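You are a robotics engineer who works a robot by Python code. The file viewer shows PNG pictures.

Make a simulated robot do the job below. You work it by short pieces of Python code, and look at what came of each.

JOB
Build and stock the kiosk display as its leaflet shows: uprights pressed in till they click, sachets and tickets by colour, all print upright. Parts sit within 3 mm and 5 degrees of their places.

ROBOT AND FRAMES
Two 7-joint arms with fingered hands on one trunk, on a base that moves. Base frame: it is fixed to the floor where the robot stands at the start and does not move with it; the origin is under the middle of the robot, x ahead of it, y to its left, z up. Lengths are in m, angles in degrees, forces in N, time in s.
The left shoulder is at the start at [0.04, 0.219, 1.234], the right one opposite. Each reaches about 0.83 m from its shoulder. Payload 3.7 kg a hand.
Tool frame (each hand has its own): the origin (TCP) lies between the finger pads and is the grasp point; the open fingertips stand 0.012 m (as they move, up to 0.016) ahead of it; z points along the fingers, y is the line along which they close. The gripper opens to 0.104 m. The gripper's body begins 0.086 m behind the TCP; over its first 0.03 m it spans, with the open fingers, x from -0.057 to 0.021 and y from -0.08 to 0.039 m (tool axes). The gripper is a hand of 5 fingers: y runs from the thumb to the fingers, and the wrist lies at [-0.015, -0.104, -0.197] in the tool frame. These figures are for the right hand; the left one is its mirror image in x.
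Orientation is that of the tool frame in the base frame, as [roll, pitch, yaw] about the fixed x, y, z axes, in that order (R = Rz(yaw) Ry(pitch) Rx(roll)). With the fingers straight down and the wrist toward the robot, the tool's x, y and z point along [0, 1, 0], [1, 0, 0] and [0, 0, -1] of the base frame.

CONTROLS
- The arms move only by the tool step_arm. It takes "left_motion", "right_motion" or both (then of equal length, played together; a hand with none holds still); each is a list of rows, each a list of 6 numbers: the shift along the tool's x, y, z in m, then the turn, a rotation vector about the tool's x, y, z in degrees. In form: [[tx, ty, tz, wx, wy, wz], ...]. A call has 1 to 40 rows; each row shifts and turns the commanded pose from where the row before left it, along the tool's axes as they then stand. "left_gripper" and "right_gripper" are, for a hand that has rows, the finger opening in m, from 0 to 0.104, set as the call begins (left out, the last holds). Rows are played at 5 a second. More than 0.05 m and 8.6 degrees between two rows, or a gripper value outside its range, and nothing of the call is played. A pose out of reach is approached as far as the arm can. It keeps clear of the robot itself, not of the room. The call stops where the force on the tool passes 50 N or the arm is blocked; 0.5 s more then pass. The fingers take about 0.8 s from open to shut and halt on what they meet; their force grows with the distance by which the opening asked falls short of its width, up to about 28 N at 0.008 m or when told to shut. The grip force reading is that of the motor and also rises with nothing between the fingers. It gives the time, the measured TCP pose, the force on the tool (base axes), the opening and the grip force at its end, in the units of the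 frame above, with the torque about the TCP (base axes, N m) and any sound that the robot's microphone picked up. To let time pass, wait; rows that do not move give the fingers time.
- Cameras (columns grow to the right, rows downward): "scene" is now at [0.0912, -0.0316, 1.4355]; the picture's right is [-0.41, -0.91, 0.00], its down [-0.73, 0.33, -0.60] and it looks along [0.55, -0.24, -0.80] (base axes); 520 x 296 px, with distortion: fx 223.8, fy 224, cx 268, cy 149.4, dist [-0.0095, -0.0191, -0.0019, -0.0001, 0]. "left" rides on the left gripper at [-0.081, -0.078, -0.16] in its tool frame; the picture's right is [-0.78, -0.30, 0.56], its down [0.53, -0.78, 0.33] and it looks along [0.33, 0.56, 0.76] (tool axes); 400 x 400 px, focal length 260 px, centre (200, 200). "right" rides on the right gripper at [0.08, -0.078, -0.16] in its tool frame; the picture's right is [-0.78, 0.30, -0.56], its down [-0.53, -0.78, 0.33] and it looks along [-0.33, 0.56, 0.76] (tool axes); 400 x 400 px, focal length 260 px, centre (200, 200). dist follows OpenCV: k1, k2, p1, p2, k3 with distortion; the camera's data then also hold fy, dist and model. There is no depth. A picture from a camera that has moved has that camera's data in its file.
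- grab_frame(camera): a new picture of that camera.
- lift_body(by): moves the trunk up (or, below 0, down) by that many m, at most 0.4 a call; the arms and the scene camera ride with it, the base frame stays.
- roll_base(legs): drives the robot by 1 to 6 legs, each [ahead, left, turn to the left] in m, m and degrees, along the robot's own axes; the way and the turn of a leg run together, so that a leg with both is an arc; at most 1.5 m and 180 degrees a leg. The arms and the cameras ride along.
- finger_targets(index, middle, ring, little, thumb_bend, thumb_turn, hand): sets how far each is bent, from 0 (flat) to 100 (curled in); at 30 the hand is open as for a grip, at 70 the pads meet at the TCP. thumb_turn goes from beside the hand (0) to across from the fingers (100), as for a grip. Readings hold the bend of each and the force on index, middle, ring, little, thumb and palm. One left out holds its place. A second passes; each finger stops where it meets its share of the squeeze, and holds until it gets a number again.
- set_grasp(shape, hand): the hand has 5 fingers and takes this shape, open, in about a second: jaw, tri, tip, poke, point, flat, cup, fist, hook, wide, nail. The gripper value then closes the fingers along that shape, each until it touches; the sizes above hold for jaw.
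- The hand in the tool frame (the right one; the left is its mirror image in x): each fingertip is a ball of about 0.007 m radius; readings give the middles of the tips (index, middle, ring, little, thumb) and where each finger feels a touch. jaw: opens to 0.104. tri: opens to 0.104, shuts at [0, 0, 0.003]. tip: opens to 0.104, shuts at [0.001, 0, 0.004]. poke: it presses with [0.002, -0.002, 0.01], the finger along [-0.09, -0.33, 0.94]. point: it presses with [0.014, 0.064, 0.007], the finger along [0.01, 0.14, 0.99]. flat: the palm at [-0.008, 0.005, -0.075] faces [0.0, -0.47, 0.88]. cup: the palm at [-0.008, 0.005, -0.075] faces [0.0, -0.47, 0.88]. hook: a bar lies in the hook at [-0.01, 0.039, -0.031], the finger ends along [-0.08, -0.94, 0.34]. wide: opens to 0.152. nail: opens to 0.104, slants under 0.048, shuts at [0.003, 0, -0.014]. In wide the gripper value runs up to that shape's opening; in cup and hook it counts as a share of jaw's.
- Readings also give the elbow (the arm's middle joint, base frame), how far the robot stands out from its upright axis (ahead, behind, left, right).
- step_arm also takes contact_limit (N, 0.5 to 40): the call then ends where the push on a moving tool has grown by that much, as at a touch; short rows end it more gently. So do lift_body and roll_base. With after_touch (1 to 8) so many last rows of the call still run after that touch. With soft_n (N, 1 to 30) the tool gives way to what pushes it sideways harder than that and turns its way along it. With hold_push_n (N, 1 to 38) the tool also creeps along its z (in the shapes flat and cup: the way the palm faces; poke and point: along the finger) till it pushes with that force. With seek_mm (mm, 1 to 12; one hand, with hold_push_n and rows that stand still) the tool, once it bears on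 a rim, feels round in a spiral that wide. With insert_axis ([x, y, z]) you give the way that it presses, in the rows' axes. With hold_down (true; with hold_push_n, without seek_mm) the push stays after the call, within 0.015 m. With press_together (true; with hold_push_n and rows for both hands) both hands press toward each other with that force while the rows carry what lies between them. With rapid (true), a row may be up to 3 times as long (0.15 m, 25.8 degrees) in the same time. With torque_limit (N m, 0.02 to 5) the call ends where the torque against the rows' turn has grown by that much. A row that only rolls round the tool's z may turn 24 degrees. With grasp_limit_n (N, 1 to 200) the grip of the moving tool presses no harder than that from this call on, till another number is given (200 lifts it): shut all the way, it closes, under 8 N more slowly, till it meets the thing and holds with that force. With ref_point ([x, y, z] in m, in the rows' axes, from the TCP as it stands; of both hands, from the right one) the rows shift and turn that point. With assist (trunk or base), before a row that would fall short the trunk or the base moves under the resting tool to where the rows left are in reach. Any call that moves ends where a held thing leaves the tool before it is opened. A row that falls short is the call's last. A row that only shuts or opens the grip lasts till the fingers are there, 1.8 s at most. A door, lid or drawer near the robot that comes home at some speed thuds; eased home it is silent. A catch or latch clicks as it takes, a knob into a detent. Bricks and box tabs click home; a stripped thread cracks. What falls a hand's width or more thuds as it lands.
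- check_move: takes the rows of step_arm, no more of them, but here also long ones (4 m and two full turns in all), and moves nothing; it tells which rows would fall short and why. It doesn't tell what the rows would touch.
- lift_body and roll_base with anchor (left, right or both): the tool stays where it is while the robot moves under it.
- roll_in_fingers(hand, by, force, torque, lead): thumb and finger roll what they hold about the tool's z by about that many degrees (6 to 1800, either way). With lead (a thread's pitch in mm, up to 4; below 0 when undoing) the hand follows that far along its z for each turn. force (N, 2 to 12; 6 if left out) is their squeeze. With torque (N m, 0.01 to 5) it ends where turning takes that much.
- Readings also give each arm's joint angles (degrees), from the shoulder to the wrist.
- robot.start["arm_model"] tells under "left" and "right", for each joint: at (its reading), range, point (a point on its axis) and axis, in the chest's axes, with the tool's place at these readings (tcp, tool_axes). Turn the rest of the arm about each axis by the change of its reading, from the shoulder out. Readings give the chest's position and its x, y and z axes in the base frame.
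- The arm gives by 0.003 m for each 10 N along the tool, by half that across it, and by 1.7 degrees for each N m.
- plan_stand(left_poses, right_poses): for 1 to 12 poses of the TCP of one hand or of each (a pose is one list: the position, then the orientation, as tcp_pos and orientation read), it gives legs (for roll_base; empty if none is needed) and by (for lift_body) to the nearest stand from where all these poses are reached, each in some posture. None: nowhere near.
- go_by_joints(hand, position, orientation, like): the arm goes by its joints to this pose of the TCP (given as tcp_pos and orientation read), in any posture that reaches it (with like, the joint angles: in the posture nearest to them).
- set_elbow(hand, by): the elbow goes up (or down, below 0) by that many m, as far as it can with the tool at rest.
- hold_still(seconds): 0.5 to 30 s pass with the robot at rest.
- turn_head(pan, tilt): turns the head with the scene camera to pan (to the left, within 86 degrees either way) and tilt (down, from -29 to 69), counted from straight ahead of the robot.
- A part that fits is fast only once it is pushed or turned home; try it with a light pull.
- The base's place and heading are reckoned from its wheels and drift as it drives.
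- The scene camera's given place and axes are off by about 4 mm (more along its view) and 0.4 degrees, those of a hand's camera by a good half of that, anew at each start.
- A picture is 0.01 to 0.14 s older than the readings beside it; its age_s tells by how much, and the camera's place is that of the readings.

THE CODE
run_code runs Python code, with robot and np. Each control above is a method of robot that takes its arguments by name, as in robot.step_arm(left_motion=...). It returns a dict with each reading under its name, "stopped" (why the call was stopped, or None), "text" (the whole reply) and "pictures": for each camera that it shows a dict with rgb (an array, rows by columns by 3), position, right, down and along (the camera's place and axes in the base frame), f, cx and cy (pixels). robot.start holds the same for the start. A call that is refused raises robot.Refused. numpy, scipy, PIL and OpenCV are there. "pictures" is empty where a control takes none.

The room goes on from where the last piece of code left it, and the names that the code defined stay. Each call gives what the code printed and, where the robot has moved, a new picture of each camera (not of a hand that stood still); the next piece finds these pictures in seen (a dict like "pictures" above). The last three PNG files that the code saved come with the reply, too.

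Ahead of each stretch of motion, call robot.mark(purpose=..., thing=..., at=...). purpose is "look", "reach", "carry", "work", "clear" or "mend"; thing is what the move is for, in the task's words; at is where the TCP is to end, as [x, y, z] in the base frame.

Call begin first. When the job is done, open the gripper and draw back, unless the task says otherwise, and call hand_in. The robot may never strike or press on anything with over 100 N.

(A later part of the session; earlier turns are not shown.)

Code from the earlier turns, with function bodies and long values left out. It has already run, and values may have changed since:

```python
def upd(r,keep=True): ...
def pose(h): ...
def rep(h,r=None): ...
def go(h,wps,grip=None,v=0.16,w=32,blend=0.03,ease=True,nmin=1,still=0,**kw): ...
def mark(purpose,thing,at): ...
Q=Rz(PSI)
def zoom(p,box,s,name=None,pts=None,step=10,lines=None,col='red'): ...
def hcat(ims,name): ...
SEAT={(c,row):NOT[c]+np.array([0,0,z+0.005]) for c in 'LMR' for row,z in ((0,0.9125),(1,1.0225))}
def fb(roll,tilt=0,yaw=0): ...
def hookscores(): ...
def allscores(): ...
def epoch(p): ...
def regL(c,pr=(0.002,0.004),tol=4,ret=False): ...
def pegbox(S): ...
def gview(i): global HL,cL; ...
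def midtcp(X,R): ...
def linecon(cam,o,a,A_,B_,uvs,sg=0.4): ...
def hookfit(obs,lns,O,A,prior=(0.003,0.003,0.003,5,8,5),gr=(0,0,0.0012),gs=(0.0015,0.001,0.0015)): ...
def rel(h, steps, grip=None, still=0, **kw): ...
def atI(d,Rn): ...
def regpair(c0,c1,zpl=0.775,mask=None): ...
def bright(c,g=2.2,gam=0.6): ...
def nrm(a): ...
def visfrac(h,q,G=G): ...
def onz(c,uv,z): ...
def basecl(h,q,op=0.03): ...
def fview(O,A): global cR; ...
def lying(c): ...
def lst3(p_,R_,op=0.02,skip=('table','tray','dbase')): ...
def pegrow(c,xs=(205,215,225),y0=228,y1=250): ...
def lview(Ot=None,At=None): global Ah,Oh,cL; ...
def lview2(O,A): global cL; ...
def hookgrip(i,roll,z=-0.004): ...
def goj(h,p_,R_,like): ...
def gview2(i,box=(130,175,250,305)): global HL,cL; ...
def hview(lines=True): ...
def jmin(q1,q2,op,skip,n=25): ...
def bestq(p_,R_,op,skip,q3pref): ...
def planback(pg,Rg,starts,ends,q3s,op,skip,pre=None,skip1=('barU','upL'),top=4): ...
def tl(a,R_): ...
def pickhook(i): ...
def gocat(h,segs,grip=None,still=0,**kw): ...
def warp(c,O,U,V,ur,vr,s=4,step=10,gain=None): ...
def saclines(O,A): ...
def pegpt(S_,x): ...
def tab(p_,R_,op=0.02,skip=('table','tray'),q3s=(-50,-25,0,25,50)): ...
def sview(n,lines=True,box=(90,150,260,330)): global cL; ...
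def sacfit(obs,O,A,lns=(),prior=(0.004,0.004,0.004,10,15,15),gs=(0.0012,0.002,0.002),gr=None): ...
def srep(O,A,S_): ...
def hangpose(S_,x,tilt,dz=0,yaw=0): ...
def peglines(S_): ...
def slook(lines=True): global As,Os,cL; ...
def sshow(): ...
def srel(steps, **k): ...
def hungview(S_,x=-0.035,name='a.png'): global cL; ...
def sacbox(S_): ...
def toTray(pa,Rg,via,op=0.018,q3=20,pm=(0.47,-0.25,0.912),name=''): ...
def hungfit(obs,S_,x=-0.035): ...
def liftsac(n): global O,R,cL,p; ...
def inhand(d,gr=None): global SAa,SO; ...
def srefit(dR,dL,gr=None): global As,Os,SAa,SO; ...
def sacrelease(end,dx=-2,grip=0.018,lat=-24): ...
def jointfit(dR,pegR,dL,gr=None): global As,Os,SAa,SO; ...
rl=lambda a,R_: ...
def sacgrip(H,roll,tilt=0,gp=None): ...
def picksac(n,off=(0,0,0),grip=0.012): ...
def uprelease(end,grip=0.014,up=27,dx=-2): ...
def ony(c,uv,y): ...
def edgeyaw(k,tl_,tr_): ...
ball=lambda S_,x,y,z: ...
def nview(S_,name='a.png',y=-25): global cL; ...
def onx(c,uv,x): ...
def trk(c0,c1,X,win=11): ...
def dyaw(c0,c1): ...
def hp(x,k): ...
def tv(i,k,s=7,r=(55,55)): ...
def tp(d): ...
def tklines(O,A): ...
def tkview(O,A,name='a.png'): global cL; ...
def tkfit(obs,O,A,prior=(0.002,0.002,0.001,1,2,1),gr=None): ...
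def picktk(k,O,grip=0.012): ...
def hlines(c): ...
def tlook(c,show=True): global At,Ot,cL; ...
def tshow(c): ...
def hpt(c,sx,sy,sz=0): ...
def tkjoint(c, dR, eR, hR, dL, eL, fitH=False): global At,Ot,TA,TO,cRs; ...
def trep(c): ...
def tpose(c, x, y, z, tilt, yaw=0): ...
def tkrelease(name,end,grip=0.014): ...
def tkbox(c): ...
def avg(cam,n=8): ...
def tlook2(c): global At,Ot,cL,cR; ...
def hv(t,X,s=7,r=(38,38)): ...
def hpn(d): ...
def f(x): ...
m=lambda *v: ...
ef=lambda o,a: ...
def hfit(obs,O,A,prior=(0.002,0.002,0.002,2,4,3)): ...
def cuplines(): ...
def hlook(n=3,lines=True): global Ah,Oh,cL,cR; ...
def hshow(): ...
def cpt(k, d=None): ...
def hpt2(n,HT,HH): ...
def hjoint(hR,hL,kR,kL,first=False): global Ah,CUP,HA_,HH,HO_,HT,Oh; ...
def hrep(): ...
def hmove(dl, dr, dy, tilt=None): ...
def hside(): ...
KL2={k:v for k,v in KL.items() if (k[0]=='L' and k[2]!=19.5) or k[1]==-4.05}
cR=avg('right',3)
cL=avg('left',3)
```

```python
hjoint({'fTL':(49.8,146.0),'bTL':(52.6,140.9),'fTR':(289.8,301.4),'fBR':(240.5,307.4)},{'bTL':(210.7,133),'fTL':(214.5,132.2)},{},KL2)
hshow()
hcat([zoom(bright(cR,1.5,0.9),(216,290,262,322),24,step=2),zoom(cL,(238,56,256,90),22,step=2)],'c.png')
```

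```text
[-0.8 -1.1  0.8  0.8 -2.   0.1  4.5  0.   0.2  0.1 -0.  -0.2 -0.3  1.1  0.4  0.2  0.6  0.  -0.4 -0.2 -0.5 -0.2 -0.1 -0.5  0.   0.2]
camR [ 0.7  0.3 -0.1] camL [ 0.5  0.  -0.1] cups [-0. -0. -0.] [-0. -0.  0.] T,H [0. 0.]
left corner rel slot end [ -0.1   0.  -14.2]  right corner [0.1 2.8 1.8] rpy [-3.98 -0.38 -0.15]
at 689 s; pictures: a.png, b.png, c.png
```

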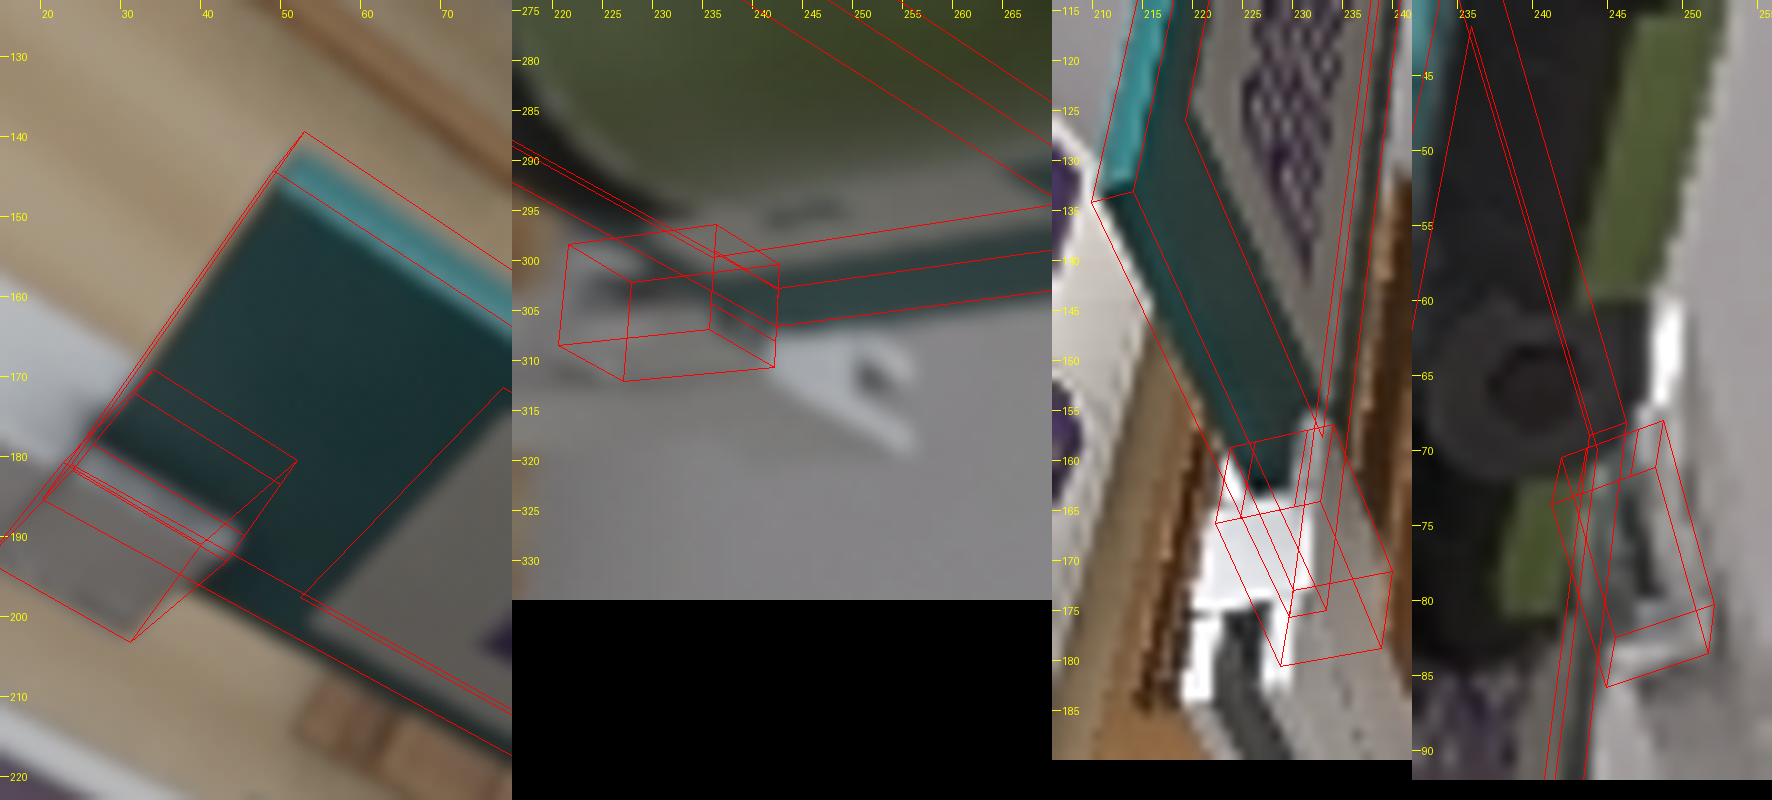

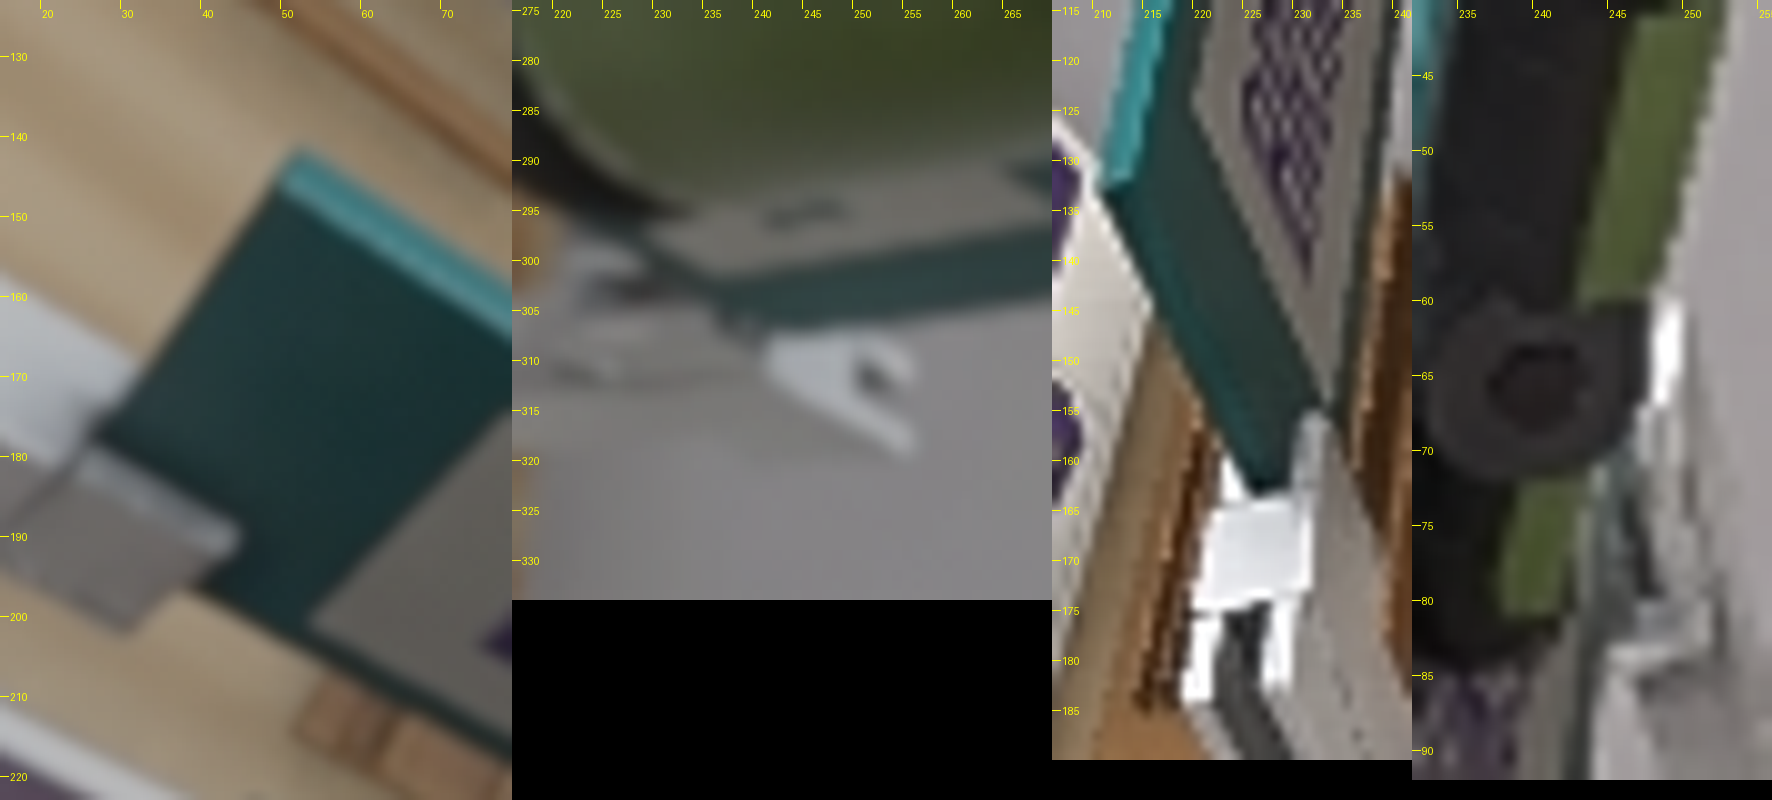

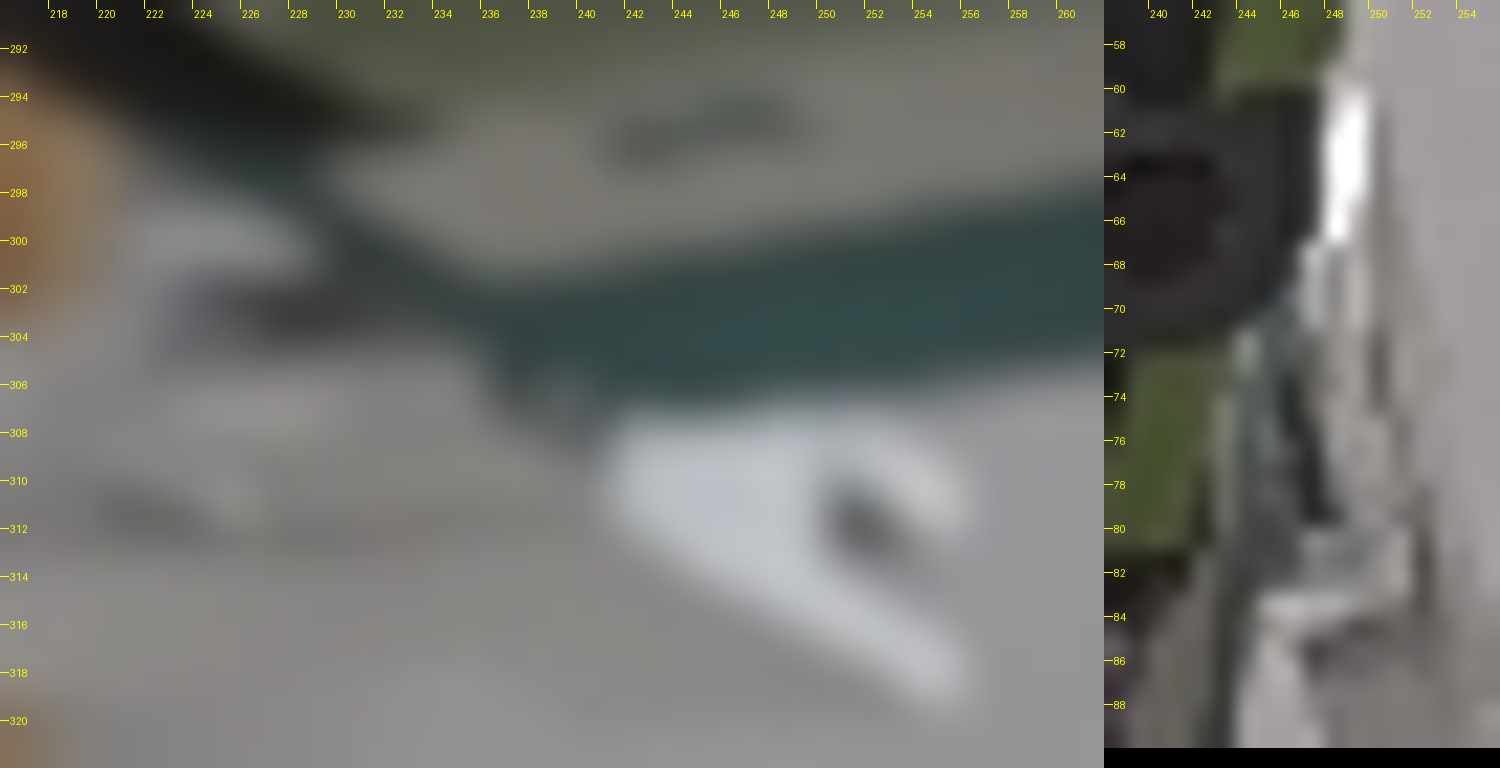

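```python
mark('carry','header',pose('right')[0]+Q@np.array([0,0,-3.5])/1e3)
r=rel('right',[[0,0.0,-3.5,1.5,0,0]],v=0.006,w=3,still=1,contact_limit=2.5)
hlook(); hside()
```

```text
right t 691.0 stop: None p [0.5916, -0.0554, 1.1189] o [171.5, 11.0, 83.1] F [1.3, -2.1, 0.0] M [0.04, -0.03, 0.0] w 0.0 g 9.3 ff [8.9, 0.0, 0.0, 0.0, 8.5, 0.0] 
   q [81.8, 24.5, -67.5, 112.6, 41.5, -104.6, 60.4] E [0.3627, -0.2781, 1.1982]
   >> right joints allow a turn about the tool's z of: [130.0, -210.0]
frame sd 3.42
frame sd 3.1
left corner rel slot end [  0.4  -0.9 -13.7]  right corner [ 0.8  1.5 -3.8] rpy [-2.46 -0.11 -0.14]
at 691 s; pictures: scene, right, a.png, b.png, c.png
```

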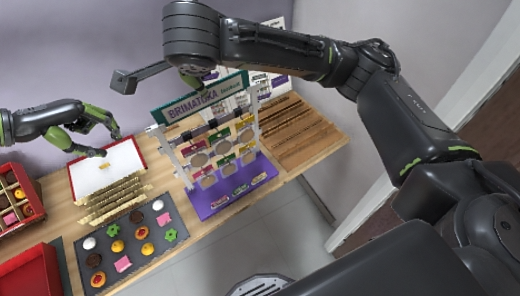

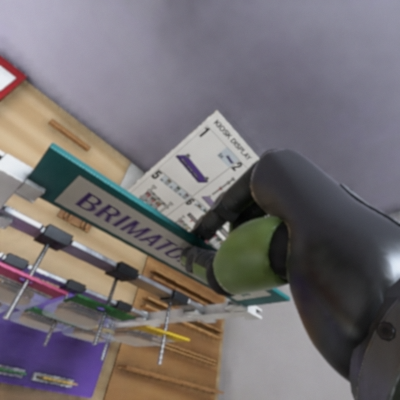

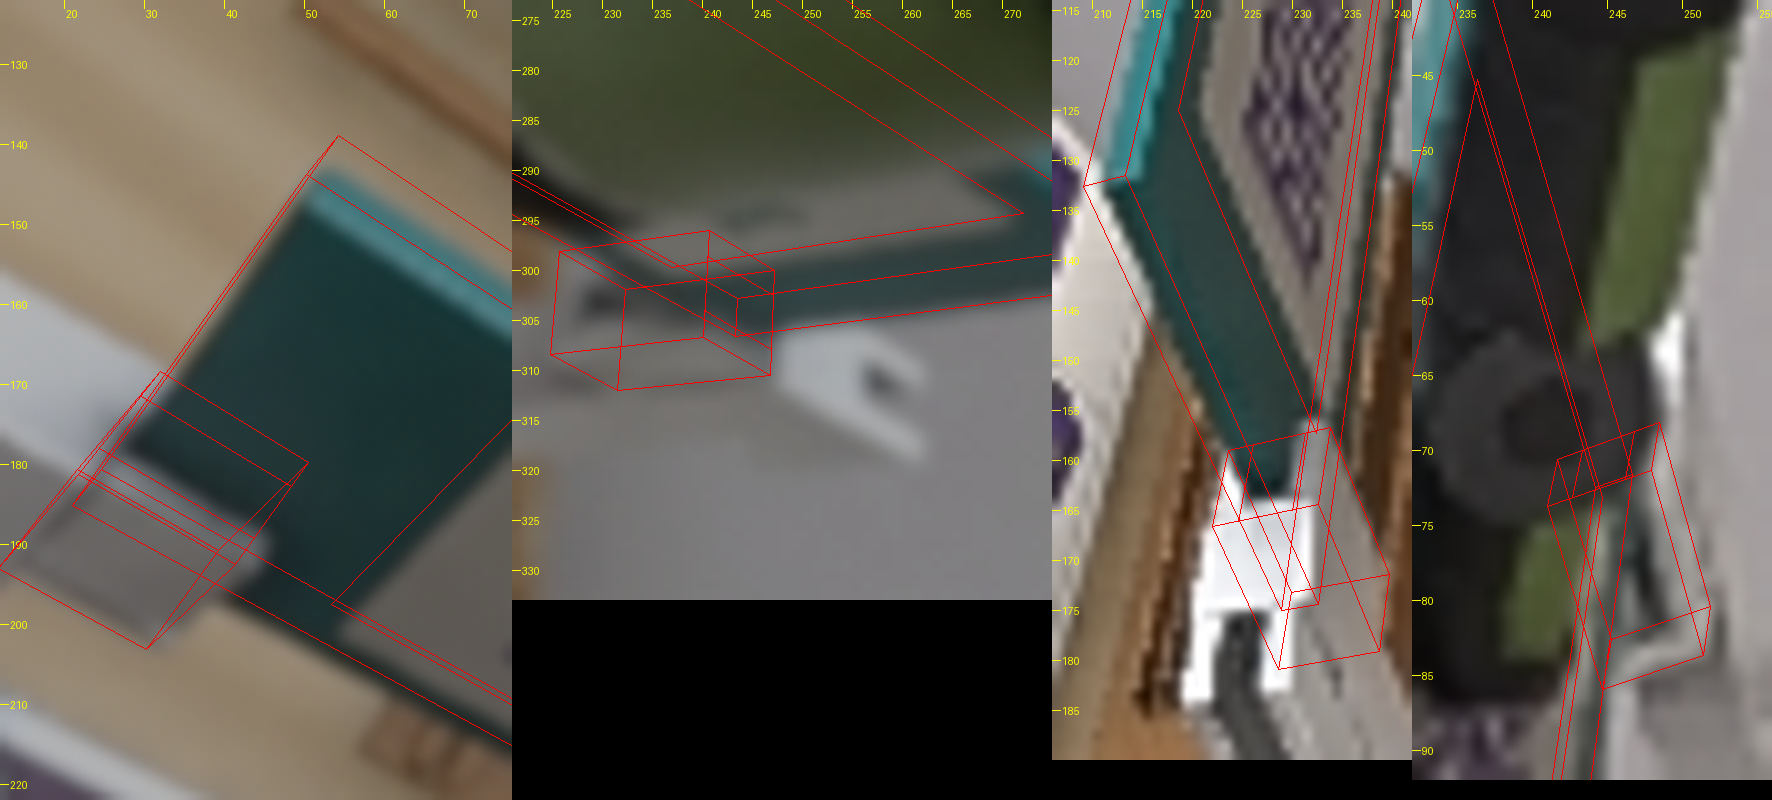

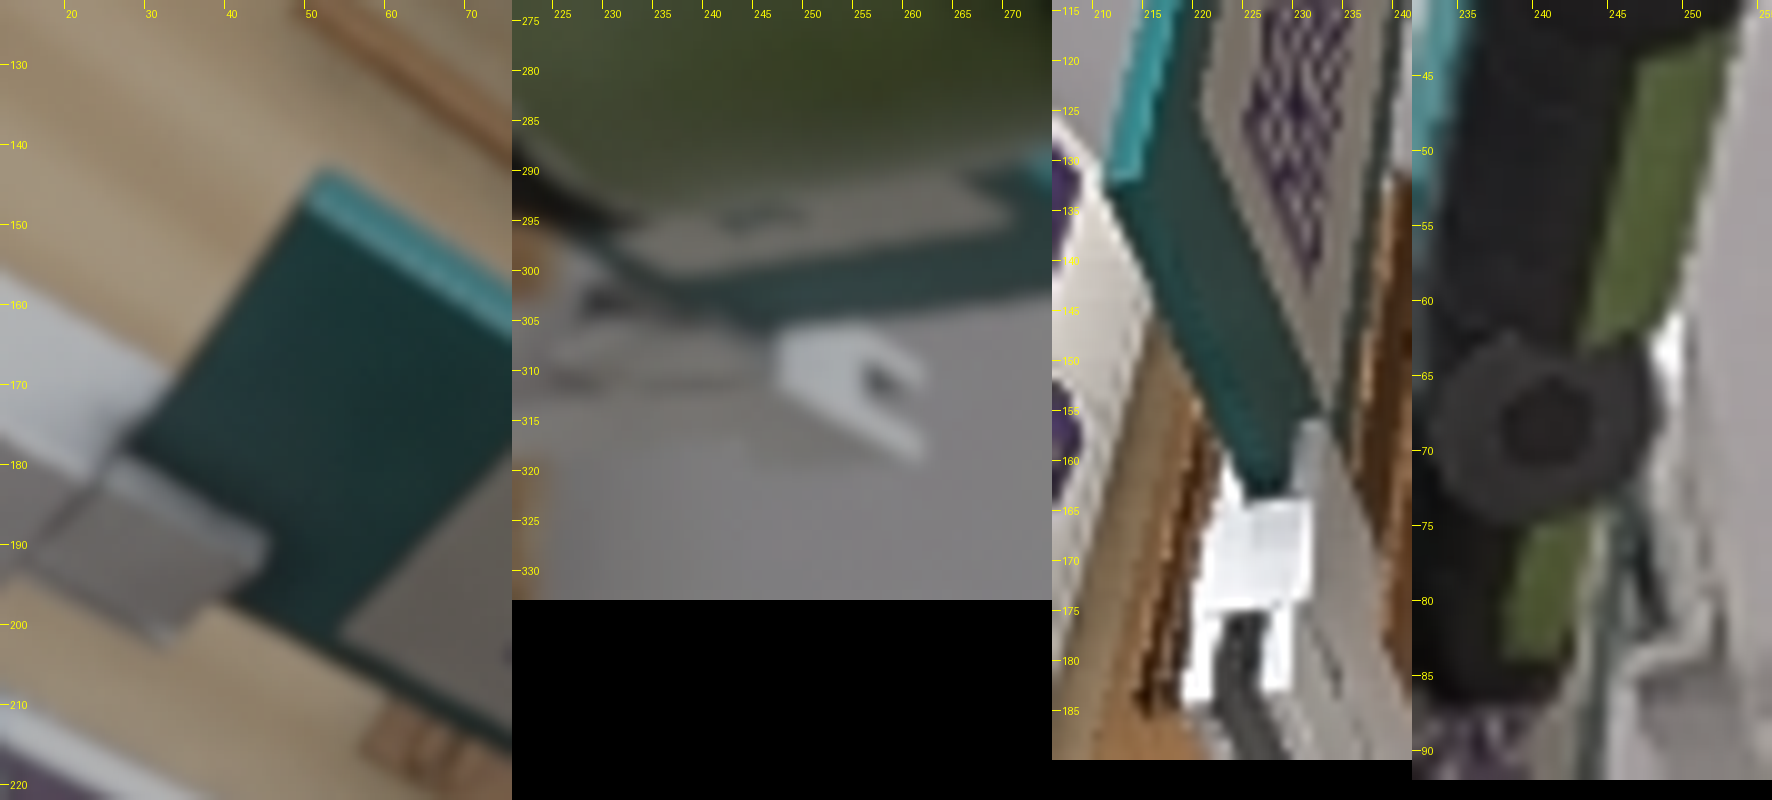

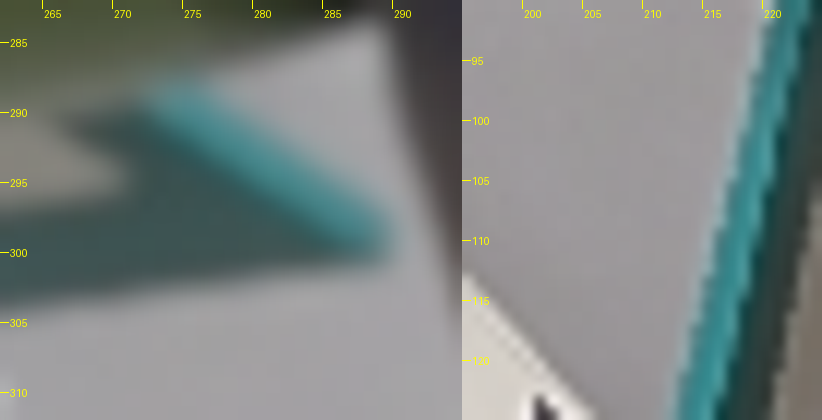

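```python
mark('carry','header',pose('right')[0]+Q@np.array([0,-1.5,-8])/1e3)
r=rel('right',[[-0.1,-1.4,-5.5,2.4,0,0],[-0.1,-1.4,-9.5,2.4,0,0]],v=0.006,w=3,still=1,contact_limit=3)
hlook(); hside()
```

```text
right t 693.8 stop: stopped in row 11 (right hand): the force on the tool changed by as much as was asked; the commanded pose now lies on the row's line, as far along as the tool got p [0.5919, -0.0562, 1.1115] o [171.3, 8.5, 82.9] F [0.3, -1.7, 1.1] M [-0.04, 0.0, 0.02] w 0.0 g 9.7 ff [9.2, 0.0, 0.0, 0.0, 9.0, 0.1] 
   q [79.8, 26.0, -66.7, 113.6, 41.0, -102.6, 61.4] E [0.3562, -0.2807, 1.1882]
   >> right joints allow a turn about the tool's z of: [120.0, -210.0]
   >> stopped in row 11 (right hand): the force on the tool changed by as much as was asked; the commanded pose now lies on the row's line, as far along as the tool got
frame sd 2.54
frame sd 4.52
left corner rel slot end [  1.4   0.4 -16.2]  right corner [  1.1   2.6 -16.3] rpy [ 0.02 -0.51 -0.32]
at 694 s; pictures: scene, right, a.png, b.png, c.png
```

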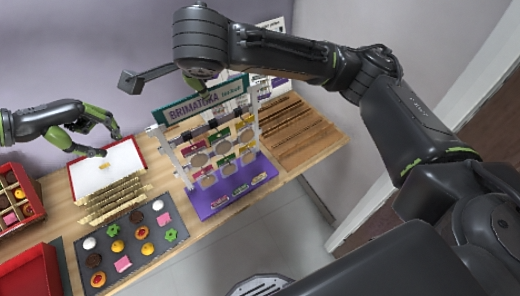

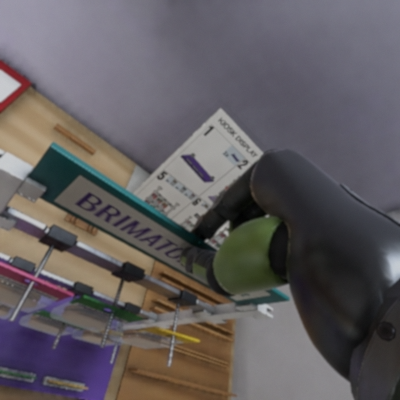

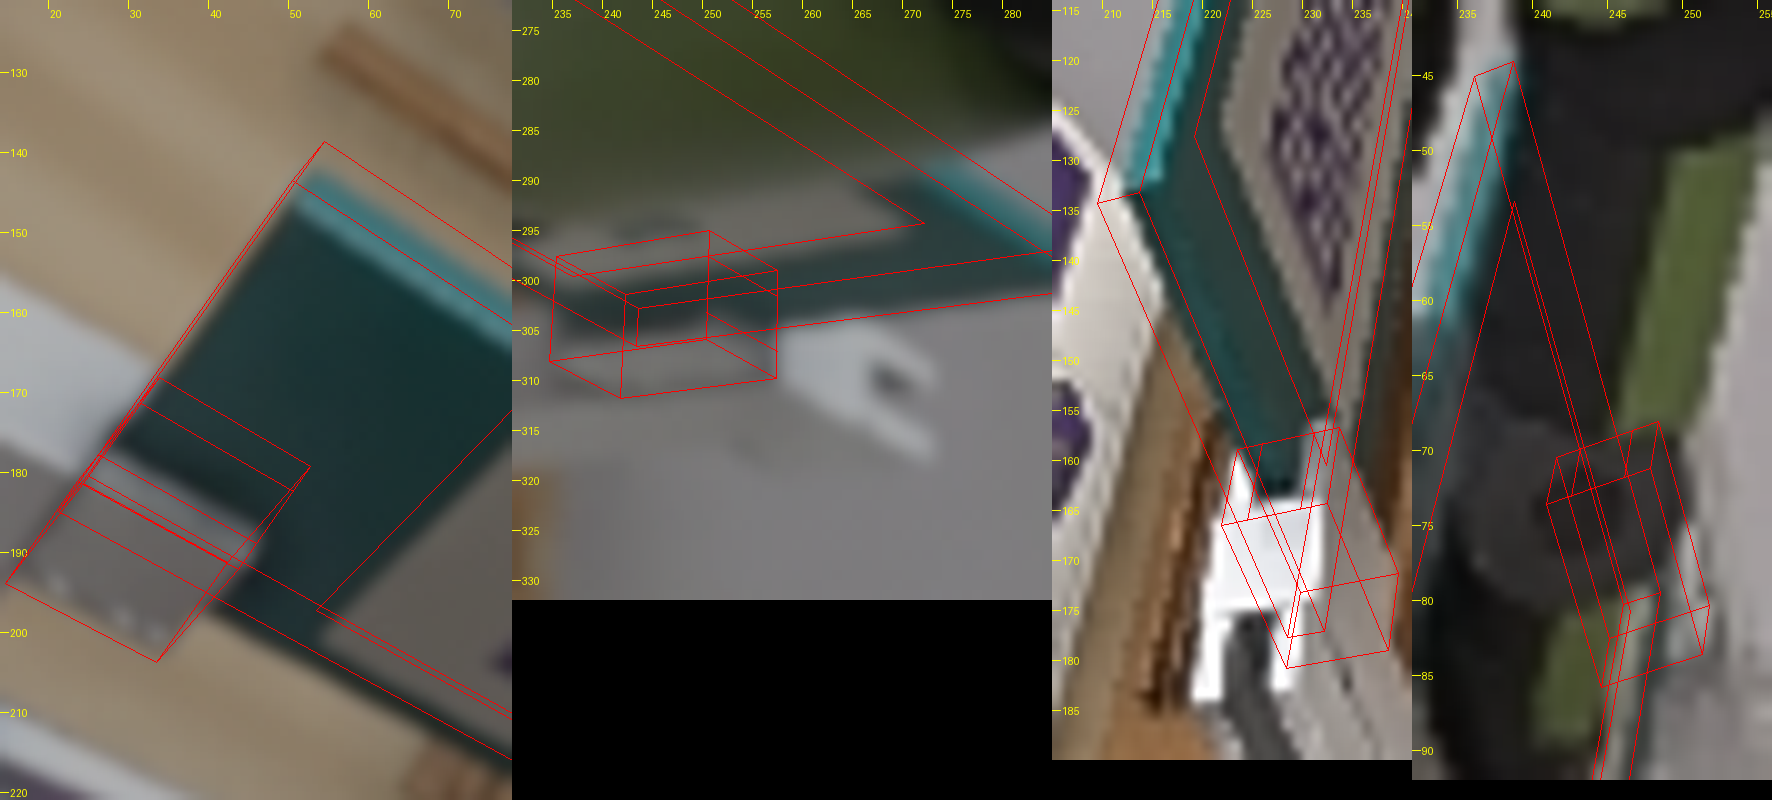

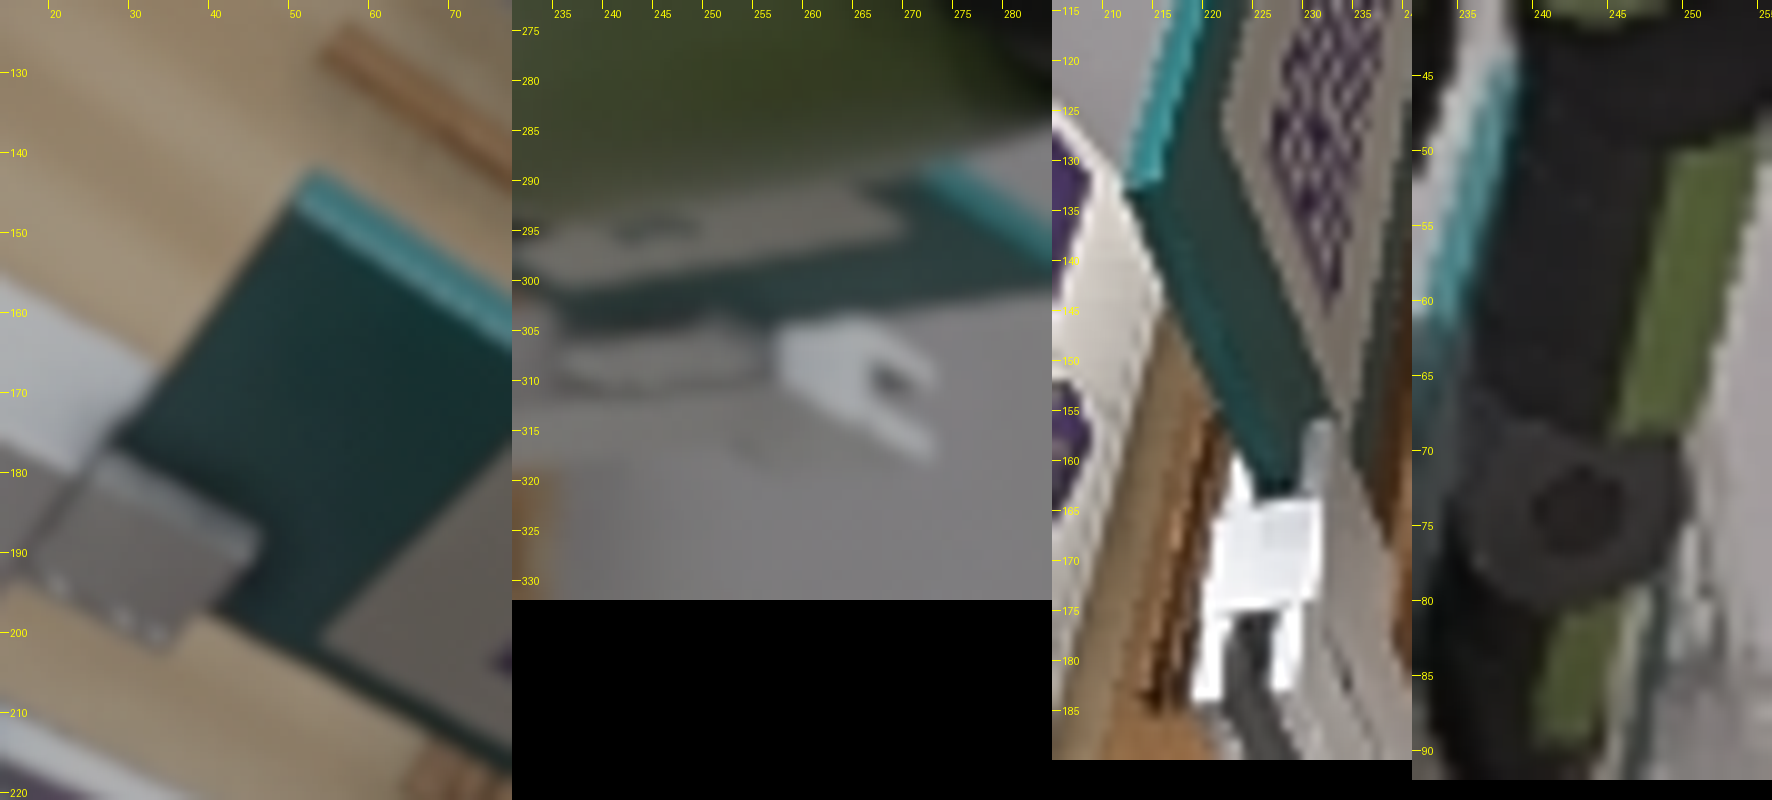

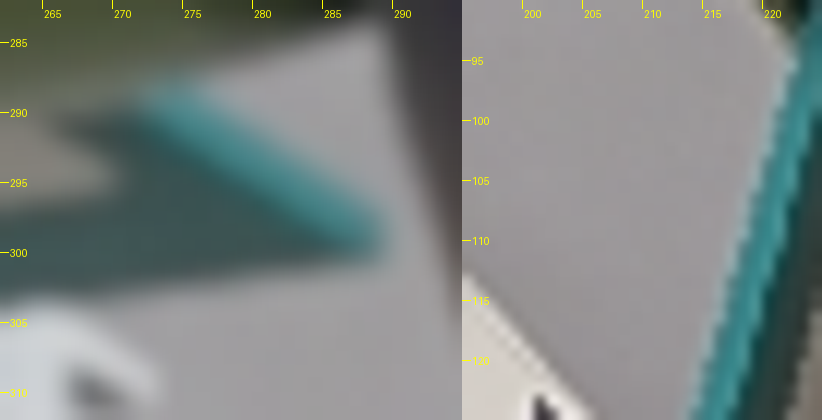

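```python
p,R=pose('right')
mark('clear','header',p+np.array([0,0,0.04]))
r=go('right',[(p,R)],grip=0.018,nmin=3) if False else upd(robot.step_arm(right_motion=[[0.]*6]*3,right_gripper=0.018)); rep('right',r)
r=rel('right',[[0,0,14],[-3,0,40]],v=0.06,blend=0.005)
hlook(); 
```

```text
right t 695.5 stop: None p [0.5921, -0.056, 1.1108] o [171.3, 8.5, 83.0] F [-0.1, 0.0, 0.6] M [0.0, -0.02, -0.02] w 0.0194 g 0.0 ff [0.0, 0.0, 0.0, 0.1, 0.1, 0.0] 
   q [79.8, 25.9, -66.8, 113.6, 41.0, -102.6, 61.5] E [0.3584, -0.2839, 1.1869]
   >> right joints allow a turn about the tool's z of: [120.0, -210.0]
right t 697.1 stop: None p [0.5885, -0.0557, 1.1495] o [171.3, 8.6, 82.9] F [0.6, 0.1, -0.4] M [-0.01, -0.02, -0.04] w 0.0194 g 0.1 ff [0.0, 0.0, 0.1, 0.1, 0.0, 0.0] 
   q [86.5, 25.9, -66.7, 112.6, 47.3, -104.1, 62.0] E [0.3573, -0.2851, 1.2226]
   >> right joints allow a turn about the tool's z of: [140.0, -200.0]
frame sd 4.27
frame sd 2.67
left corner rel slot end [-2.   0.7 21.6]  right corner [-2.4  2.9 21.9] rpy [-0.08 -0.5  -0.31]
at 697 s; pictures: scene, right, a.png, b.png
```

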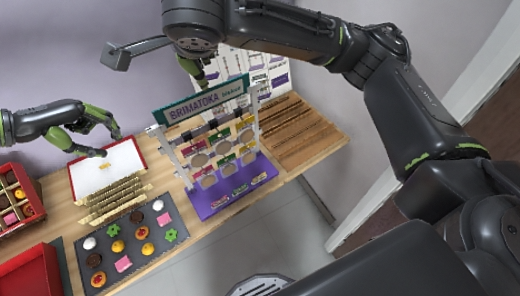

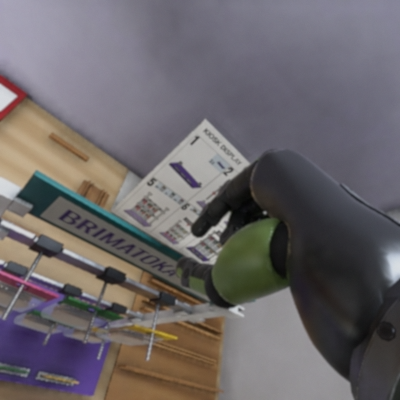

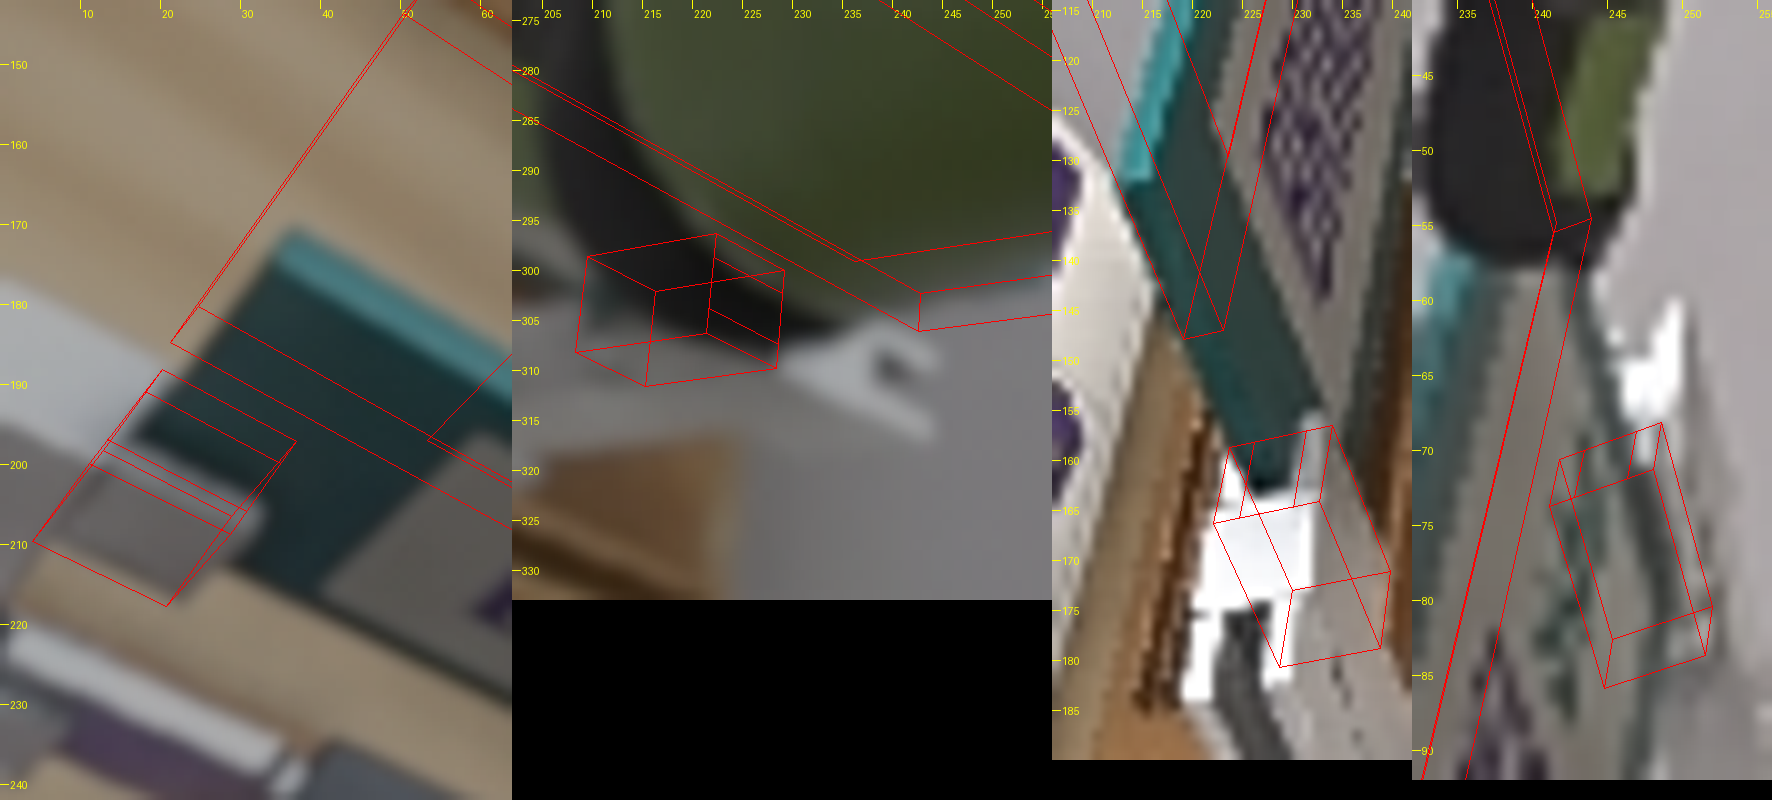

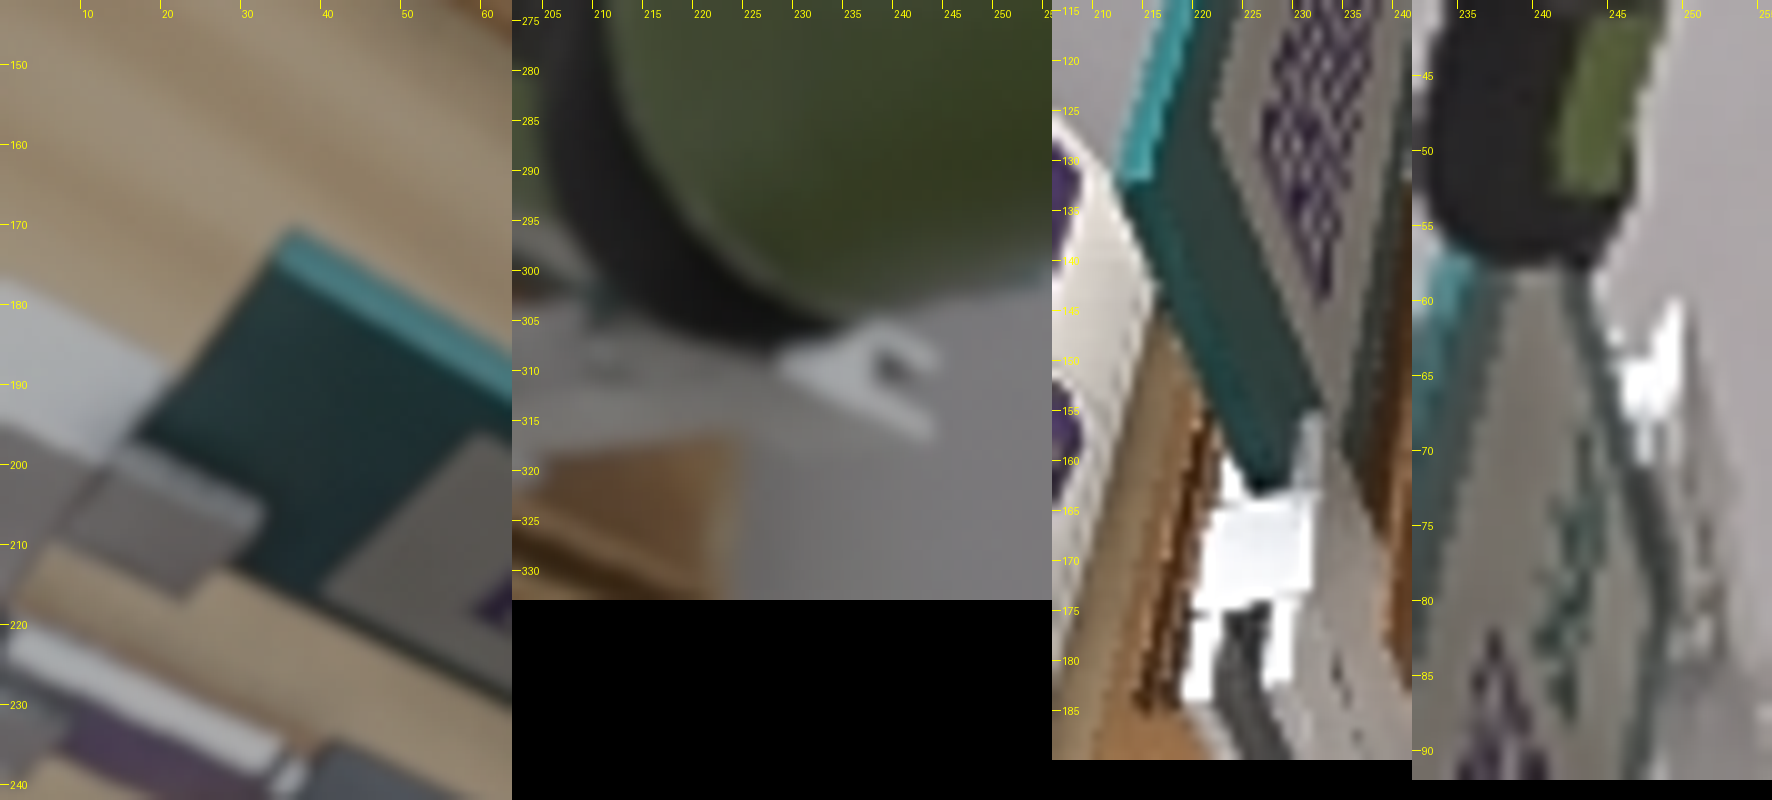

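```python
cS=avg('scene',8); cL=avg('left',8); cR=avg('right',8)
zoom(cS,(130,40,320,230),6,'a.png',step=20)
zoom(cL,(160,20,400,330),4,'b.png',step=20)
zoom(bright(cR,1.4,0.85),(0,110,280,400),4,'c.png',step=20)
print({k:np.round(v,4) for k,v in SEAT.items()})
```

```text
frame sd 0.72
frame sd 5.52
frame sd 3.43
{('L', 0): array([0.5954, 0.0126, 0.9167]), ('L', 1): array([0.5954, 0.0126, 1.0267]), ('M', 0): array([ 0.5926, -0.0593,  0.9167]), ('M', 1): array([ 0.5926, -0.0593,  1.0267]), ('R', 0): array([ 0.5898, -0.1312,  0.9167]), ('R', 1): array([ 0.5898, -0.1312,  1.0267])}
at 697 s; pictures: a.png, b.png, c.png
```

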